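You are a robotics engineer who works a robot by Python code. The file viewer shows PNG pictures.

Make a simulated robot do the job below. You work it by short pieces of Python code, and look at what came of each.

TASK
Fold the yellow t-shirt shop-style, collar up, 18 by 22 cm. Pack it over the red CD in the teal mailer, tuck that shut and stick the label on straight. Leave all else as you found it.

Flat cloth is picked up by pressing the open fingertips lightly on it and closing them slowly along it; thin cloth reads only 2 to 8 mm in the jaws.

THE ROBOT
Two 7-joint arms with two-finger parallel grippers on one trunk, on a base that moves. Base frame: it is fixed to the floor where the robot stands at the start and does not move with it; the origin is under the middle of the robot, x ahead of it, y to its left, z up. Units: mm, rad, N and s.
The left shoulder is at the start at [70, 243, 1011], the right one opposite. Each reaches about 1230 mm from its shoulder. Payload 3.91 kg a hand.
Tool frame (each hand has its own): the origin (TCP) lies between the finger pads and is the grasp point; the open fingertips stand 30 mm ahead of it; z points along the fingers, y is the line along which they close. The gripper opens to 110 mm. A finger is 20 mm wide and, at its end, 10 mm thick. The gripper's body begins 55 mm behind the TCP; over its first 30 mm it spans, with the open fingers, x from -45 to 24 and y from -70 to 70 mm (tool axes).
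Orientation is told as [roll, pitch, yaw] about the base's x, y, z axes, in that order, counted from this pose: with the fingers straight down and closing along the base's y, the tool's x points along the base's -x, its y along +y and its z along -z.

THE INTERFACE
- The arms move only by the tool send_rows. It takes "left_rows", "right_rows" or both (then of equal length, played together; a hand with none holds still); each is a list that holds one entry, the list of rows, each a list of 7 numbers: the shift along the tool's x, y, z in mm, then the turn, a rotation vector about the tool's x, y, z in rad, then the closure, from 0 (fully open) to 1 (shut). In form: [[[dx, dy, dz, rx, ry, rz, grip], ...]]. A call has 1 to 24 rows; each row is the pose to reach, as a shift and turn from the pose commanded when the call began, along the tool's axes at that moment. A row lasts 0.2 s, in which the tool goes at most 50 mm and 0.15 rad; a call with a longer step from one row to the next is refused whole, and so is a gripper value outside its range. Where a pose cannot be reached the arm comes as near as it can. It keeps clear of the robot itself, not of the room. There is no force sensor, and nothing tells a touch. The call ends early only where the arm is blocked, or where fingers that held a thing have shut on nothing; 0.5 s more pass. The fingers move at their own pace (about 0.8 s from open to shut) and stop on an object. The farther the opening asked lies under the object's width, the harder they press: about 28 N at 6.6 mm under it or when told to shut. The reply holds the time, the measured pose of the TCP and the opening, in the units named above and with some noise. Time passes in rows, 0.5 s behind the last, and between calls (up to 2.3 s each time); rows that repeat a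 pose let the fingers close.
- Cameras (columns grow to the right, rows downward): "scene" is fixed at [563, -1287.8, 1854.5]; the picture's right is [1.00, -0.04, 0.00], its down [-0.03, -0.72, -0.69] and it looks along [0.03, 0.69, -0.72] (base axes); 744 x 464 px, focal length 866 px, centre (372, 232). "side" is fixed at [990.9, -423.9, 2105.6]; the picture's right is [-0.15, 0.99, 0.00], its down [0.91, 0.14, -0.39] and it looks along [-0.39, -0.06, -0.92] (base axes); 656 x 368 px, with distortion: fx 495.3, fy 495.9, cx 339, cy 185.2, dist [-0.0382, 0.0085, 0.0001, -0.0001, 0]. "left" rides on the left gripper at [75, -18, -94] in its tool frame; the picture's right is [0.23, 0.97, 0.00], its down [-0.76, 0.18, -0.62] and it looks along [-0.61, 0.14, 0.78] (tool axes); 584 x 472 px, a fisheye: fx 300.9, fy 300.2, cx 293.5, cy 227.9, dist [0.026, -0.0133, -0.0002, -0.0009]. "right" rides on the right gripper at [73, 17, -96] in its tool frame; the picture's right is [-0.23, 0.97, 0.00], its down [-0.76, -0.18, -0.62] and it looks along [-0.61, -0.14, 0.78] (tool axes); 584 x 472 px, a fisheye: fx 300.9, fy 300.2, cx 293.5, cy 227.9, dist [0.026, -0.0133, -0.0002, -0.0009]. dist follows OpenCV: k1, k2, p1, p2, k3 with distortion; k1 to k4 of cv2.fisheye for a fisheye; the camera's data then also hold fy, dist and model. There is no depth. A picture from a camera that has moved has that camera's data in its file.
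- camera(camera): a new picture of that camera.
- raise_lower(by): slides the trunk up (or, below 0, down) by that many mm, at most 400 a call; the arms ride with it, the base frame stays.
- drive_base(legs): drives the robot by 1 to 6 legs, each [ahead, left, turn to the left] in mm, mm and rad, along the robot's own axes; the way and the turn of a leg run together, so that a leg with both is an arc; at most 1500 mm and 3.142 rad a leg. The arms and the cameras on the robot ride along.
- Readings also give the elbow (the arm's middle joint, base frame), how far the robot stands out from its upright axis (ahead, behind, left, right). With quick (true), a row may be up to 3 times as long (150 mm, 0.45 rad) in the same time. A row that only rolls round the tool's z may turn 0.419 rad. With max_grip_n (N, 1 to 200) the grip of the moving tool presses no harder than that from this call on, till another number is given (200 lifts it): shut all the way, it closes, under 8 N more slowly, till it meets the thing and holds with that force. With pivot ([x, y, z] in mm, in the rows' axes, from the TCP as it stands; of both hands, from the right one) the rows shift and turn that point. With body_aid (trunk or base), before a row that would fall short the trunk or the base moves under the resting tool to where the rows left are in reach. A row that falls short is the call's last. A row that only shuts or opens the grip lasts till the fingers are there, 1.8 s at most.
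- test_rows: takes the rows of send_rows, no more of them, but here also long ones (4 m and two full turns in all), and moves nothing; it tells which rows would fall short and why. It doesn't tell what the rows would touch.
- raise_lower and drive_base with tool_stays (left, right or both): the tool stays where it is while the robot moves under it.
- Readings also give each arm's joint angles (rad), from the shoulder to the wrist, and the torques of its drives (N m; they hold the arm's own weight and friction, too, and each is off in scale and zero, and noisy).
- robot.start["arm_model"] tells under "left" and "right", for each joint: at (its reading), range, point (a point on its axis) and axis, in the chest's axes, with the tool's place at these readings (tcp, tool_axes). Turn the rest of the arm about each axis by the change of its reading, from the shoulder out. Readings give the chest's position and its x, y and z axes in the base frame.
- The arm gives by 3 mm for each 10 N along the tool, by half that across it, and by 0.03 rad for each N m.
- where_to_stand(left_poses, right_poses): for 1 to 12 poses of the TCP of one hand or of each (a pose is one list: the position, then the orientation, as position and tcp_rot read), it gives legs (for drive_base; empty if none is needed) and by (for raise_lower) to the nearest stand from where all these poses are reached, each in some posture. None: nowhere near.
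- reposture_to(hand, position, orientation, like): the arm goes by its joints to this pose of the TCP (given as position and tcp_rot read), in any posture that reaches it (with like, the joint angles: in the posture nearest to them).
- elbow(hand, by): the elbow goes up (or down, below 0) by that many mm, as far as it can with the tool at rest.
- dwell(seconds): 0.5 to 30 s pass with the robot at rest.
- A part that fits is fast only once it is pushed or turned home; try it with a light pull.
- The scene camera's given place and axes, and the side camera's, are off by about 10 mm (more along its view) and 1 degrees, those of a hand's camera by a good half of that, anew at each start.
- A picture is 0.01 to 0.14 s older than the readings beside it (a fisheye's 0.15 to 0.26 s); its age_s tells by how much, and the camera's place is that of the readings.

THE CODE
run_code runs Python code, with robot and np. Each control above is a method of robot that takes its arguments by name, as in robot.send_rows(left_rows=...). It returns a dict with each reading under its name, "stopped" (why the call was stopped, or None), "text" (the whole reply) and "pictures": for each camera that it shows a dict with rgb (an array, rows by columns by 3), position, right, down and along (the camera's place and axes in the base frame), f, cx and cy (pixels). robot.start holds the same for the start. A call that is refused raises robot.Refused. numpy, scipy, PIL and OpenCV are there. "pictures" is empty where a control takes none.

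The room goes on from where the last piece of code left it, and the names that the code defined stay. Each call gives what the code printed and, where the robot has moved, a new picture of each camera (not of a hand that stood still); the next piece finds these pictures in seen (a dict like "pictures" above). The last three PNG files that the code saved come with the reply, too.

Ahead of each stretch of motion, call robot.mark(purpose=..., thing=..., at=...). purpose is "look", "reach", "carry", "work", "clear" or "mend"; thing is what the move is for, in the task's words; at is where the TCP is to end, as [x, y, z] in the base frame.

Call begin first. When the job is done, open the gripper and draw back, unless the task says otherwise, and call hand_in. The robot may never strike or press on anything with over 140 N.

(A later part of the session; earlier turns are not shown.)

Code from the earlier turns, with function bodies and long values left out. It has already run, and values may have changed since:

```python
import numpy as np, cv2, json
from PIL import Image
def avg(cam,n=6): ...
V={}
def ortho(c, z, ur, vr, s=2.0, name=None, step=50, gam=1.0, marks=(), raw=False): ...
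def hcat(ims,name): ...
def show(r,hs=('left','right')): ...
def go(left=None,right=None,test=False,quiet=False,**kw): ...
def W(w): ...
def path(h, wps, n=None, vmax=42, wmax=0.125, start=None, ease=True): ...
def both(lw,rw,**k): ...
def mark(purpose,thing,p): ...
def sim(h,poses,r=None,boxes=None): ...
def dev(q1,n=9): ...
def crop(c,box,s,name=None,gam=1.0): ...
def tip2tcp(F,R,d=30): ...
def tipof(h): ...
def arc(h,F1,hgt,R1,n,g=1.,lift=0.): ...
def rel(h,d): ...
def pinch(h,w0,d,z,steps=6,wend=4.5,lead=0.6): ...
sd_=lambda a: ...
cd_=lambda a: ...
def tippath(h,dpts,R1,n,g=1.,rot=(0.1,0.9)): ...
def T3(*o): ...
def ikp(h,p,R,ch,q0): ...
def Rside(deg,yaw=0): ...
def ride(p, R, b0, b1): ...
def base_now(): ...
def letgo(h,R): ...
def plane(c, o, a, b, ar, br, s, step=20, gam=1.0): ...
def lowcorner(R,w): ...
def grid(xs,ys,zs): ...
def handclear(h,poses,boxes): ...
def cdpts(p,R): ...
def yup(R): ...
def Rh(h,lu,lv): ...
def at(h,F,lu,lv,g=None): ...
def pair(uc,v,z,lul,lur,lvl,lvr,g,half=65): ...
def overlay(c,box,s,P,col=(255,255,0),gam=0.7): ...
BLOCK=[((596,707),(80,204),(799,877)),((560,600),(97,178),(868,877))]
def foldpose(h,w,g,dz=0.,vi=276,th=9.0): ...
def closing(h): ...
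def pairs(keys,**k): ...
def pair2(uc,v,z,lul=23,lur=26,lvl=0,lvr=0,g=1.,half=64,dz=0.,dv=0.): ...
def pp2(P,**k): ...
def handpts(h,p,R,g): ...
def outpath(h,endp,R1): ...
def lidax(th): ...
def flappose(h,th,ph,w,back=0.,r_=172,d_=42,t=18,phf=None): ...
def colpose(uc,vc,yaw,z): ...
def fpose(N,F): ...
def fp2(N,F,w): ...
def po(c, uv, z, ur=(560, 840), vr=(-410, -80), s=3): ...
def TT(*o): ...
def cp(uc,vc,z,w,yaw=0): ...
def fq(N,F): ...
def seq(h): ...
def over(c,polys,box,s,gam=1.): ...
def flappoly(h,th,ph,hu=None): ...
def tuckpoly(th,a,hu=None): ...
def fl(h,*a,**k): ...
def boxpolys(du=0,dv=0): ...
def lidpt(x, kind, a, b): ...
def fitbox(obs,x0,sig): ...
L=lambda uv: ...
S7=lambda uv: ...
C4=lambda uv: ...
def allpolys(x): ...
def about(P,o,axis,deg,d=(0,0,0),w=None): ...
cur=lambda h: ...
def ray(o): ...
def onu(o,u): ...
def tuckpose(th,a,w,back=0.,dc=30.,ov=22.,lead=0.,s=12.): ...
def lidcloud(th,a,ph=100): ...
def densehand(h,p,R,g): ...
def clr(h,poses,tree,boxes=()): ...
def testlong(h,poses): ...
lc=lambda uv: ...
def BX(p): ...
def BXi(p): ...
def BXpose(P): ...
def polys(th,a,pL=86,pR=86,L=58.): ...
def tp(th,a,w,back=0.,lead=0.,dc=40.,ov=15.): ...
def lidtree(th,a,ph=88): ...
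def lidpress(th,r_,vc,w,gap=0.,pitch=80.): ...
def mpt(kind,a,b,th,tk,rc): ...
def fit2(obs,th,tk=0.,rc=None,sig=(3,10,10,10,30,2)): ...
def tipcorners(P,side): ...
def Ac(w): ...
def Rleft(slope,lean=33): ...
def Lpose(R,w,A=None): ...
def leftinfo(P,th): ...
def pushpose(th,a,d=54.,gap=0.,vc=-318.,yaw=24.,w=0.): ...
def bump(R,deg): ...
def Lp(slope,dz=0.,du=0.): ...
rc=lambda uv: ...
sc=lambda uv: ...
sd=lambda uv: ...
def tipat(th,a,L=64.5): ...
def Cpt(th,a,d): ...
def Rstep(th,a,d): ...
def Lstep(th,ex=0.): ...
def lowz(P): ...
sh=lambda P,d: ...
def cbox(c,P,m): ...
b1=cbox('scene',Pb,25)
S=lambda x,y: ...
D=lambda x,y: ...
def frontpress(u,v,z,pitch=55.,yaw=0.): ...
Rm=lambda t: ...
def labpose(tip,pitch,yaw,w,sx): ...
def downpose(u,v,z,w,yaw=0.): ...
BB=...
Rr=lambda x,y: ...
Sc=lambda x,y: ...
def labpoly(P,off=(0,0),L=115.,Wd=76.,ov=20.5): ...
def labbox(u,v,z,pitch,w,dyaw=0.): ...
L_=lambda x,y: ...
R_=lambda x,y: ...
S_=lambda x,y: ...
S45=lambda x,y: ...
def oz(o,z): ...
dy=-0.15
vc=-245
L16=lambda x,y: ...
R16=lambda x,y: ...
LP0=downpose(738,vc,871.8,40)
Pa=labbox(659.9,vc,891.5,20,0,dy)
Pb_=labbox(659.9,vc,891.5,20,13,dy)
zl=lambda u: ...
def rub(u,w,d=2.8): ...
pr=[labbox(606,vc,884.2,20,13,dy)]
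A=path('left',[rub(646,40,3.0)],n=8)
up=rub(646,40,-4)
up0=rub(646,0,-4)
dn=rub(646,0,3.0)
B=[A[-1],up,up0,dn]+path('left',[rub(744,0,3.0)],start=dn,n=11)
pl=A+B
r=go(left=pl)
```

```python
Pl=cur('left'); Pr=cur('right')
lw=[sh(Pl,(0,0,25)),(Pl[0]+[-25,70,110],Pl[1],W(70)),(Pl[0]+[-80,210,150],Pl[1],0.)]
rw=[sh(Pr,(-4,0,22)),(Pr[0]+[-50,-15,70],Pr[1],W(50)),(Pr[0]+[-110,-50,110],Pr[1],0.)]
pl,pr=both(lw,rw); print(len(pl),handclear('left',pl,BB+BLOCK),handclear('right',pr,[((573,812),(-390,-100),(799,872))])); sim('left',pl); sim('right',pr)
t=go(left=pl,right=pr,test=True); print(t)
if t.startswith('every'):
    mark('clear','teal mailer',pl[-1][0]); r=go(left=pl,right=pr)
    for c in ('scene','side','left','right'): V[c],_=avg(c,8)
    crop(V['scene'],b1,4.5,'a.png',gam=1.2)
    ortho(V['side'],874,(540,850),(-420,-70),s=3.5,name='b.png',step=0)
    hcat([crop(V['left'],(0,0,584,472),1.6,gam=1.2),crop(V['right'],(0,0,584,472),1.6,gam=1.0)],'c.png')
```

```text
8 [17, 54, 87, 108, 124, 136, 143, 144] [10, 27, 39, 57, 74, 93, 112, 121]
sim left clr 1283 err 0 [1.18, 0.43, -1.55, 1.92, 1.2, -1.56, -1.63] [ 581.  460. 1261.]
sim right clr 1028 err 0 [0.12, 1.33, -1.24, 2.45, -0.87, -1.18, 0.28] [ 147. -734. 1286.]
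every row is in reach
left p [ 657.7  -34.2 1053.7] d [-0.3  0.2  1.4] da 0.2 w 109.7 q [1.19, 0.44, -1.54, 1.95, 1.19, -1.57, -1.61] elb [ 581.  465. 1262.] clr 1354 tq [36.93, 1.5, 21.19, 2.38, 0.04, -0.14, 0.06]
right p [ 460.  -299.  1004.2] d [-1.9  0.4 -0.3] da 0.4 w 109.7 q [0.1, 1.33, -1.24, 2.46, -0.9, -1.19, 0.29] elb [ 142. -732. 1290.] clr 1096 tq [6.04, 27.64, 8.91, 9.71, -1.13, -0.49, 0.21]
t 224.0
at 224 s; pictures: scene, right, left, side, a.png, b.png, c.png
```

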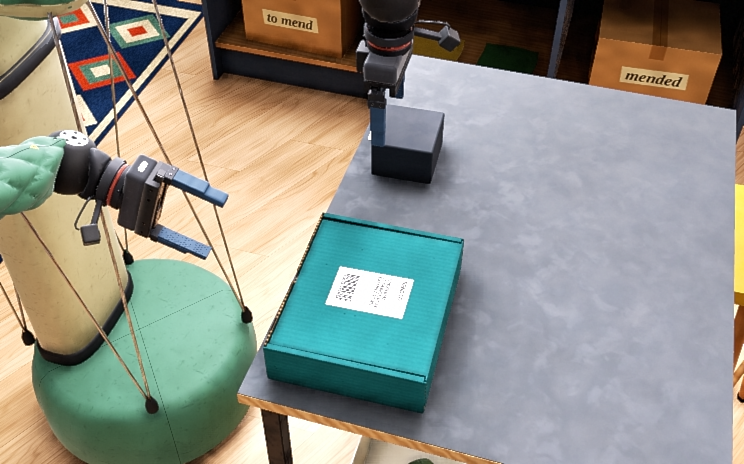

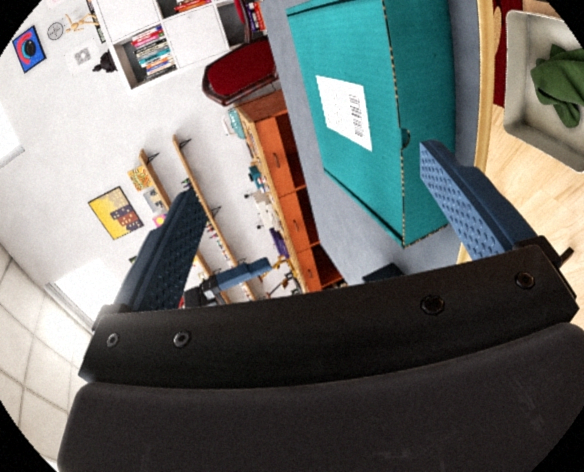

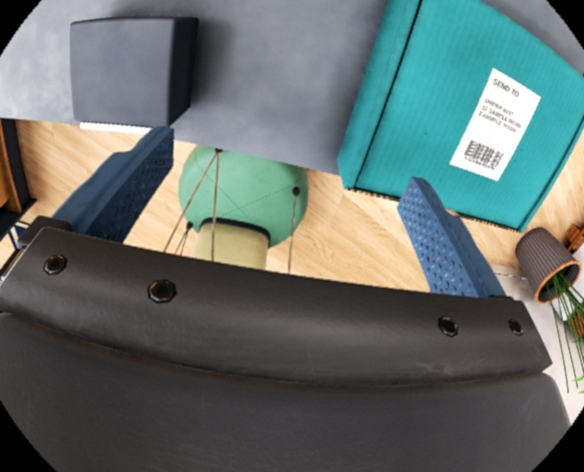

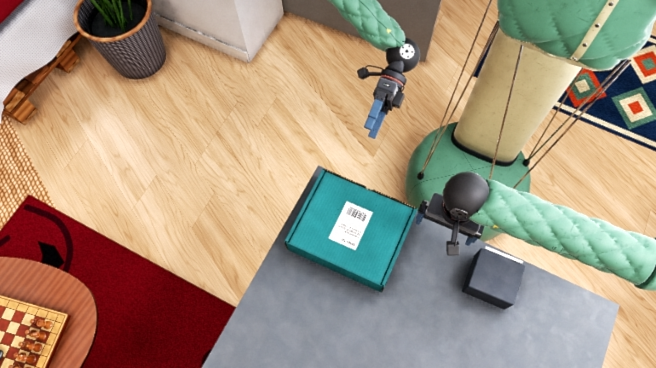

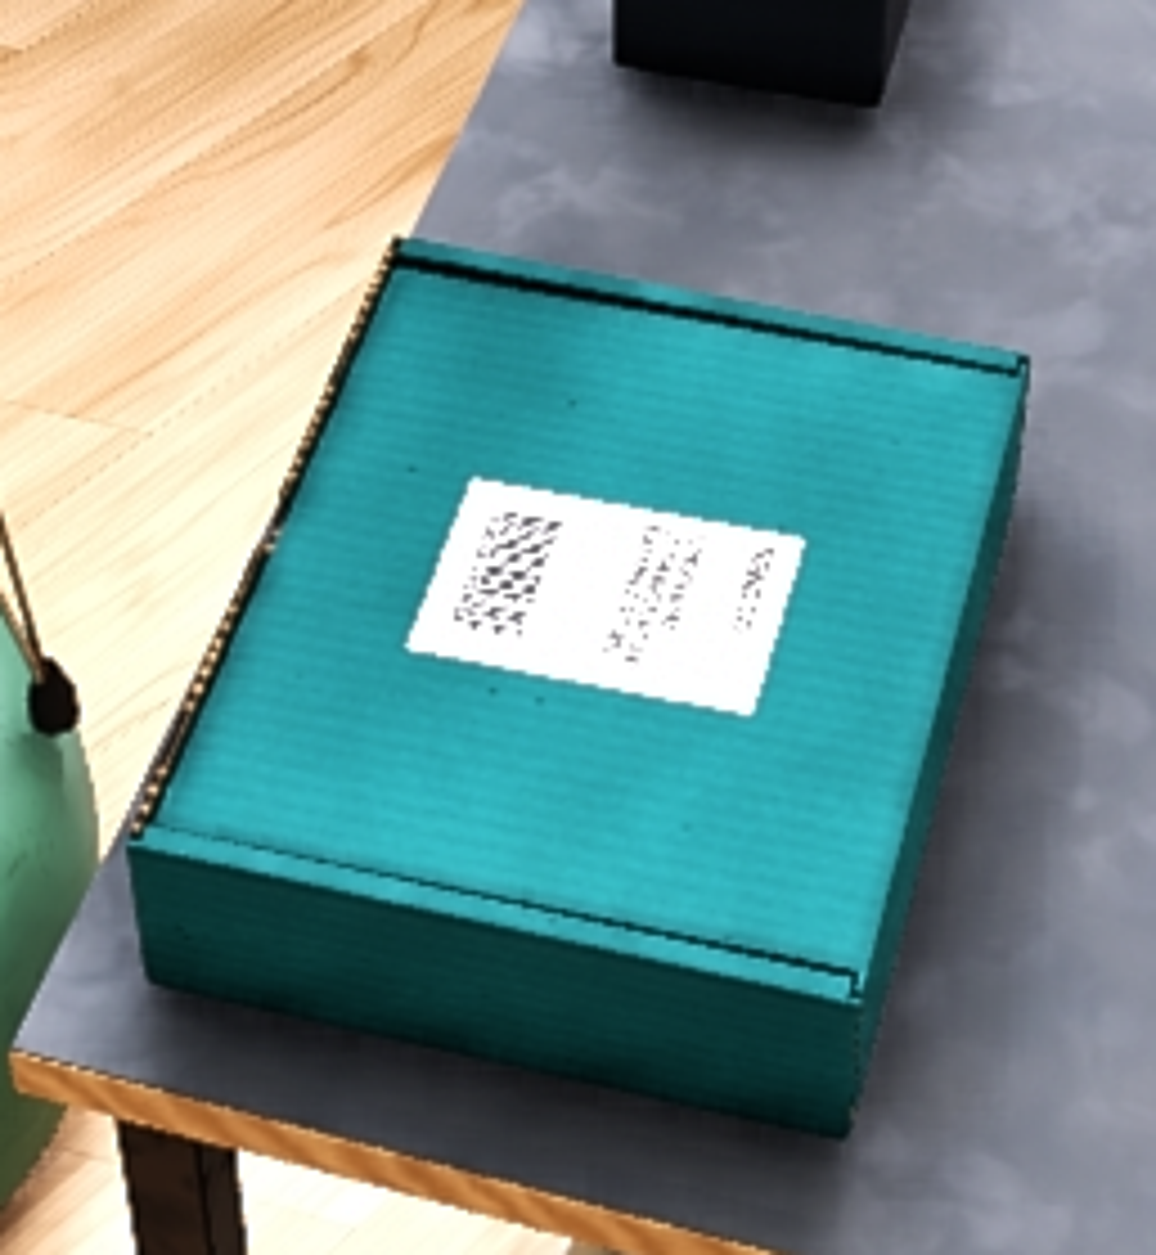

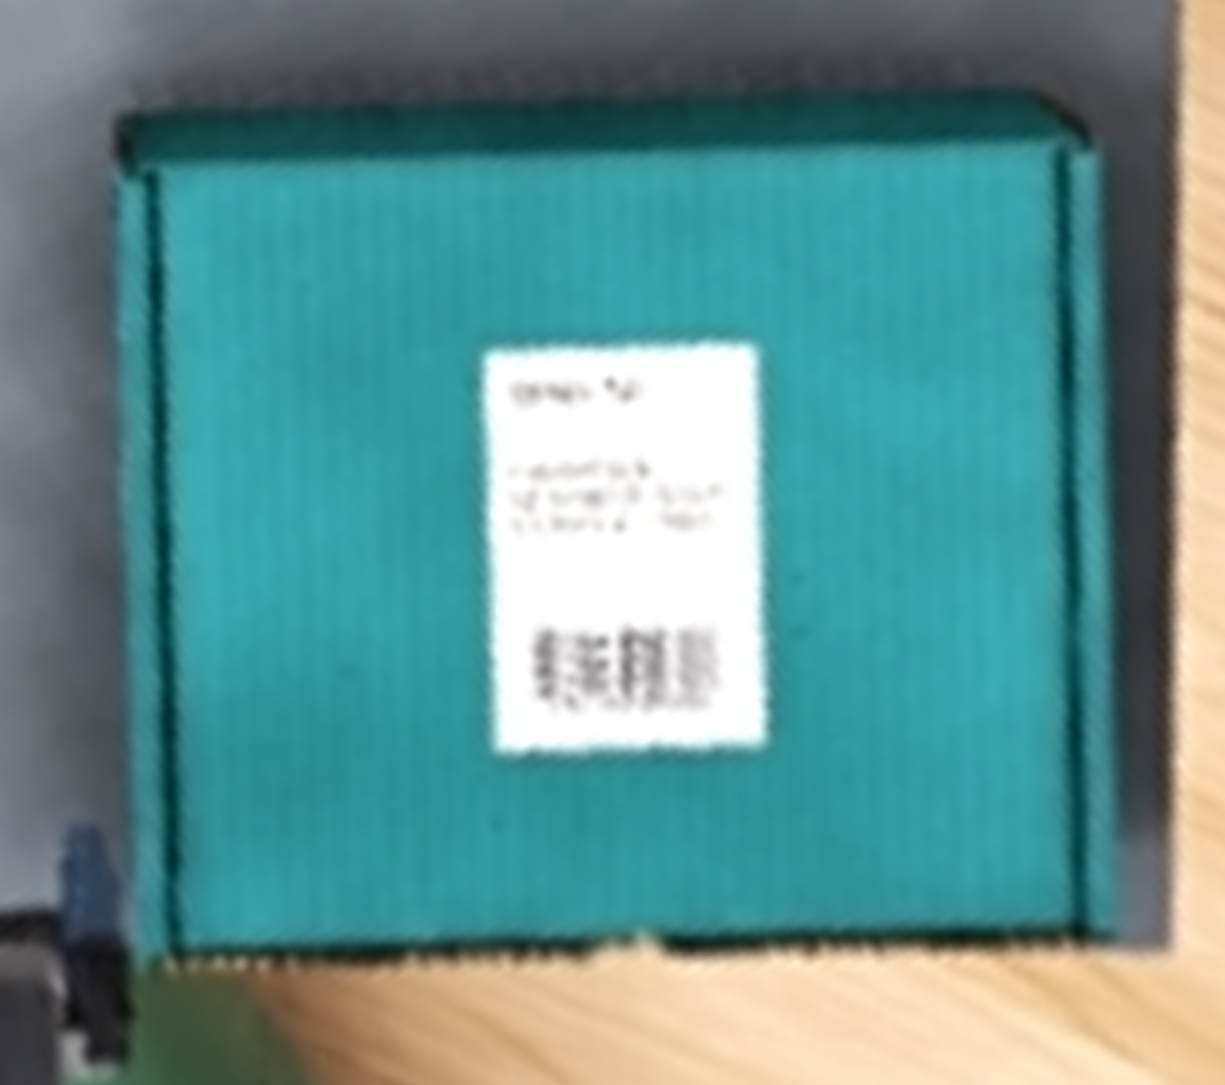

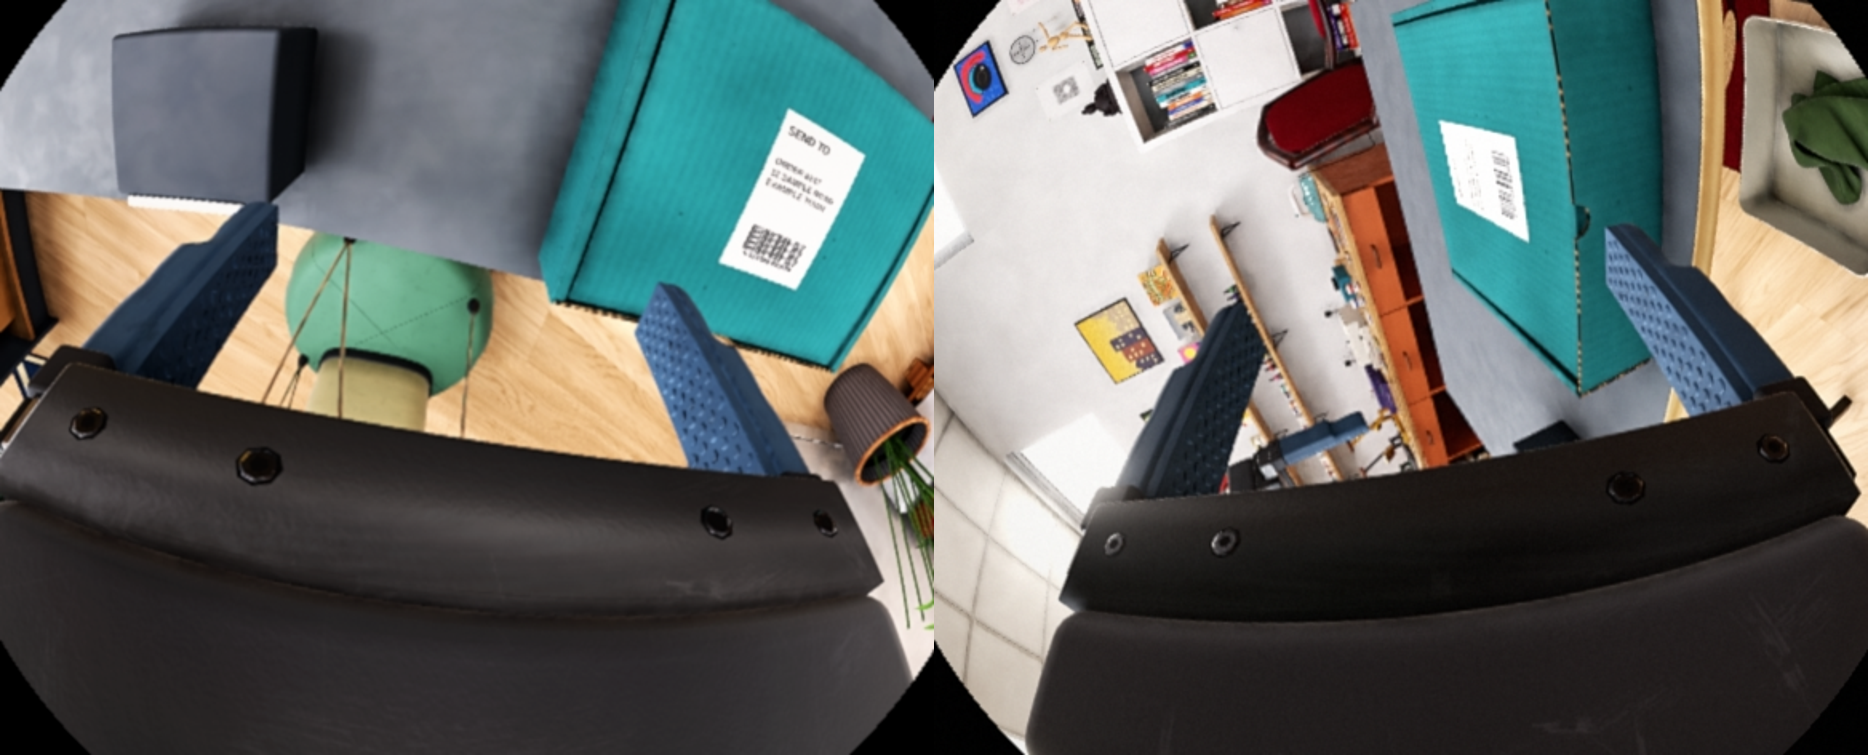

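```python
a0=V['scene']['rgb'].astype(float)
robot.dwell(seconds=2)
for c in ('scene','side'): V[c],_=avg(c,8)
d=np.abs(V['scene']['rgb'].astype(float)-a0)[205:415,260:470].max(2); print('change on box',np.percentile(d,[50,99,99.9]).round(1))
st=robot.start['pictures']
im=Image.new('RGB',(1488,464+368))
im.paste(Image.fromarray(st['scene']['rgb']),(0,0)); im.paste(Image.fromarray(V['scene']['rgb'].astype(np.uint8)),(744,0))
im.paste(Image.fromarray(st['side']['rgb']),(0,464)); im.paste(Image.fromarray(V['side']['rgb'].astype(np.uint8)),(744,464)); im.save('a.png')
# label heading against the box's sides
o=np.array(ortho(V['scene'],874,(560,830),(-400,-90),s=4,step=0)).astype(float)
m=(o.min(2)>200).astype(np.uint8); m[900:]=0; n,lab,stt,_=cv2.connectedComponentsWithStats(m); k=1+stt[1:,4].argmax()
print('label',cv2.minAreaRect(np.argwhere(lab==k)[:,::-1].astype(np.float32)))
g=o.sum(2); ys=np.arange(150,950,10)
for x0,x1 in ((80,160),(1080,1160)):
    xs=[x0+cv2.GaussianBlur(g,(0,0),2)[y,x0:x1].argmin() for y in ys]; print('seam deg',np.degrees(np.arctan(np.polyfit(ys,xs,1)[0])).round(2))
```

```text
change on box [1. 2. 3.]
label ((636.7213134765625, 547.1895751953125), (462.3638610839844, 310.6595458984375), 87.35542297363281)
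seam deg 2.22
seam deg 1.82
at 226 s; pictures: scene, side, a.png
```

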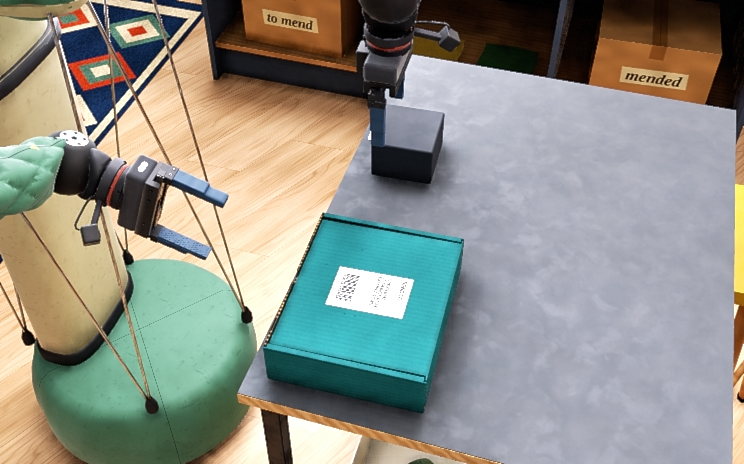

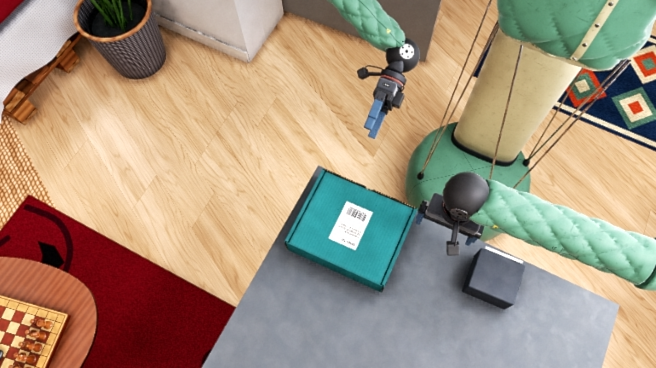

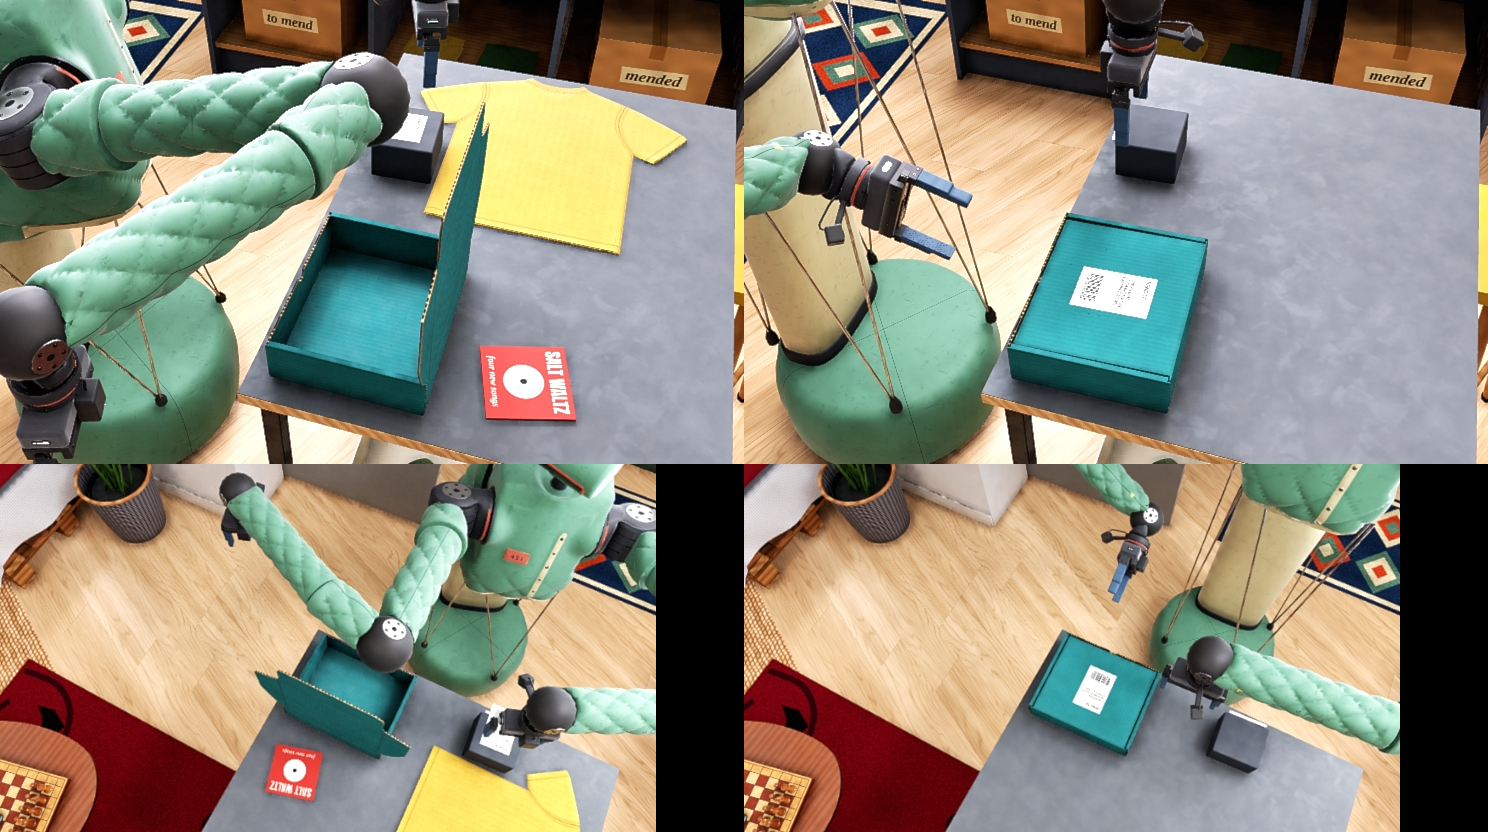

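Request:
hand_in()

```text
Handed in.
```

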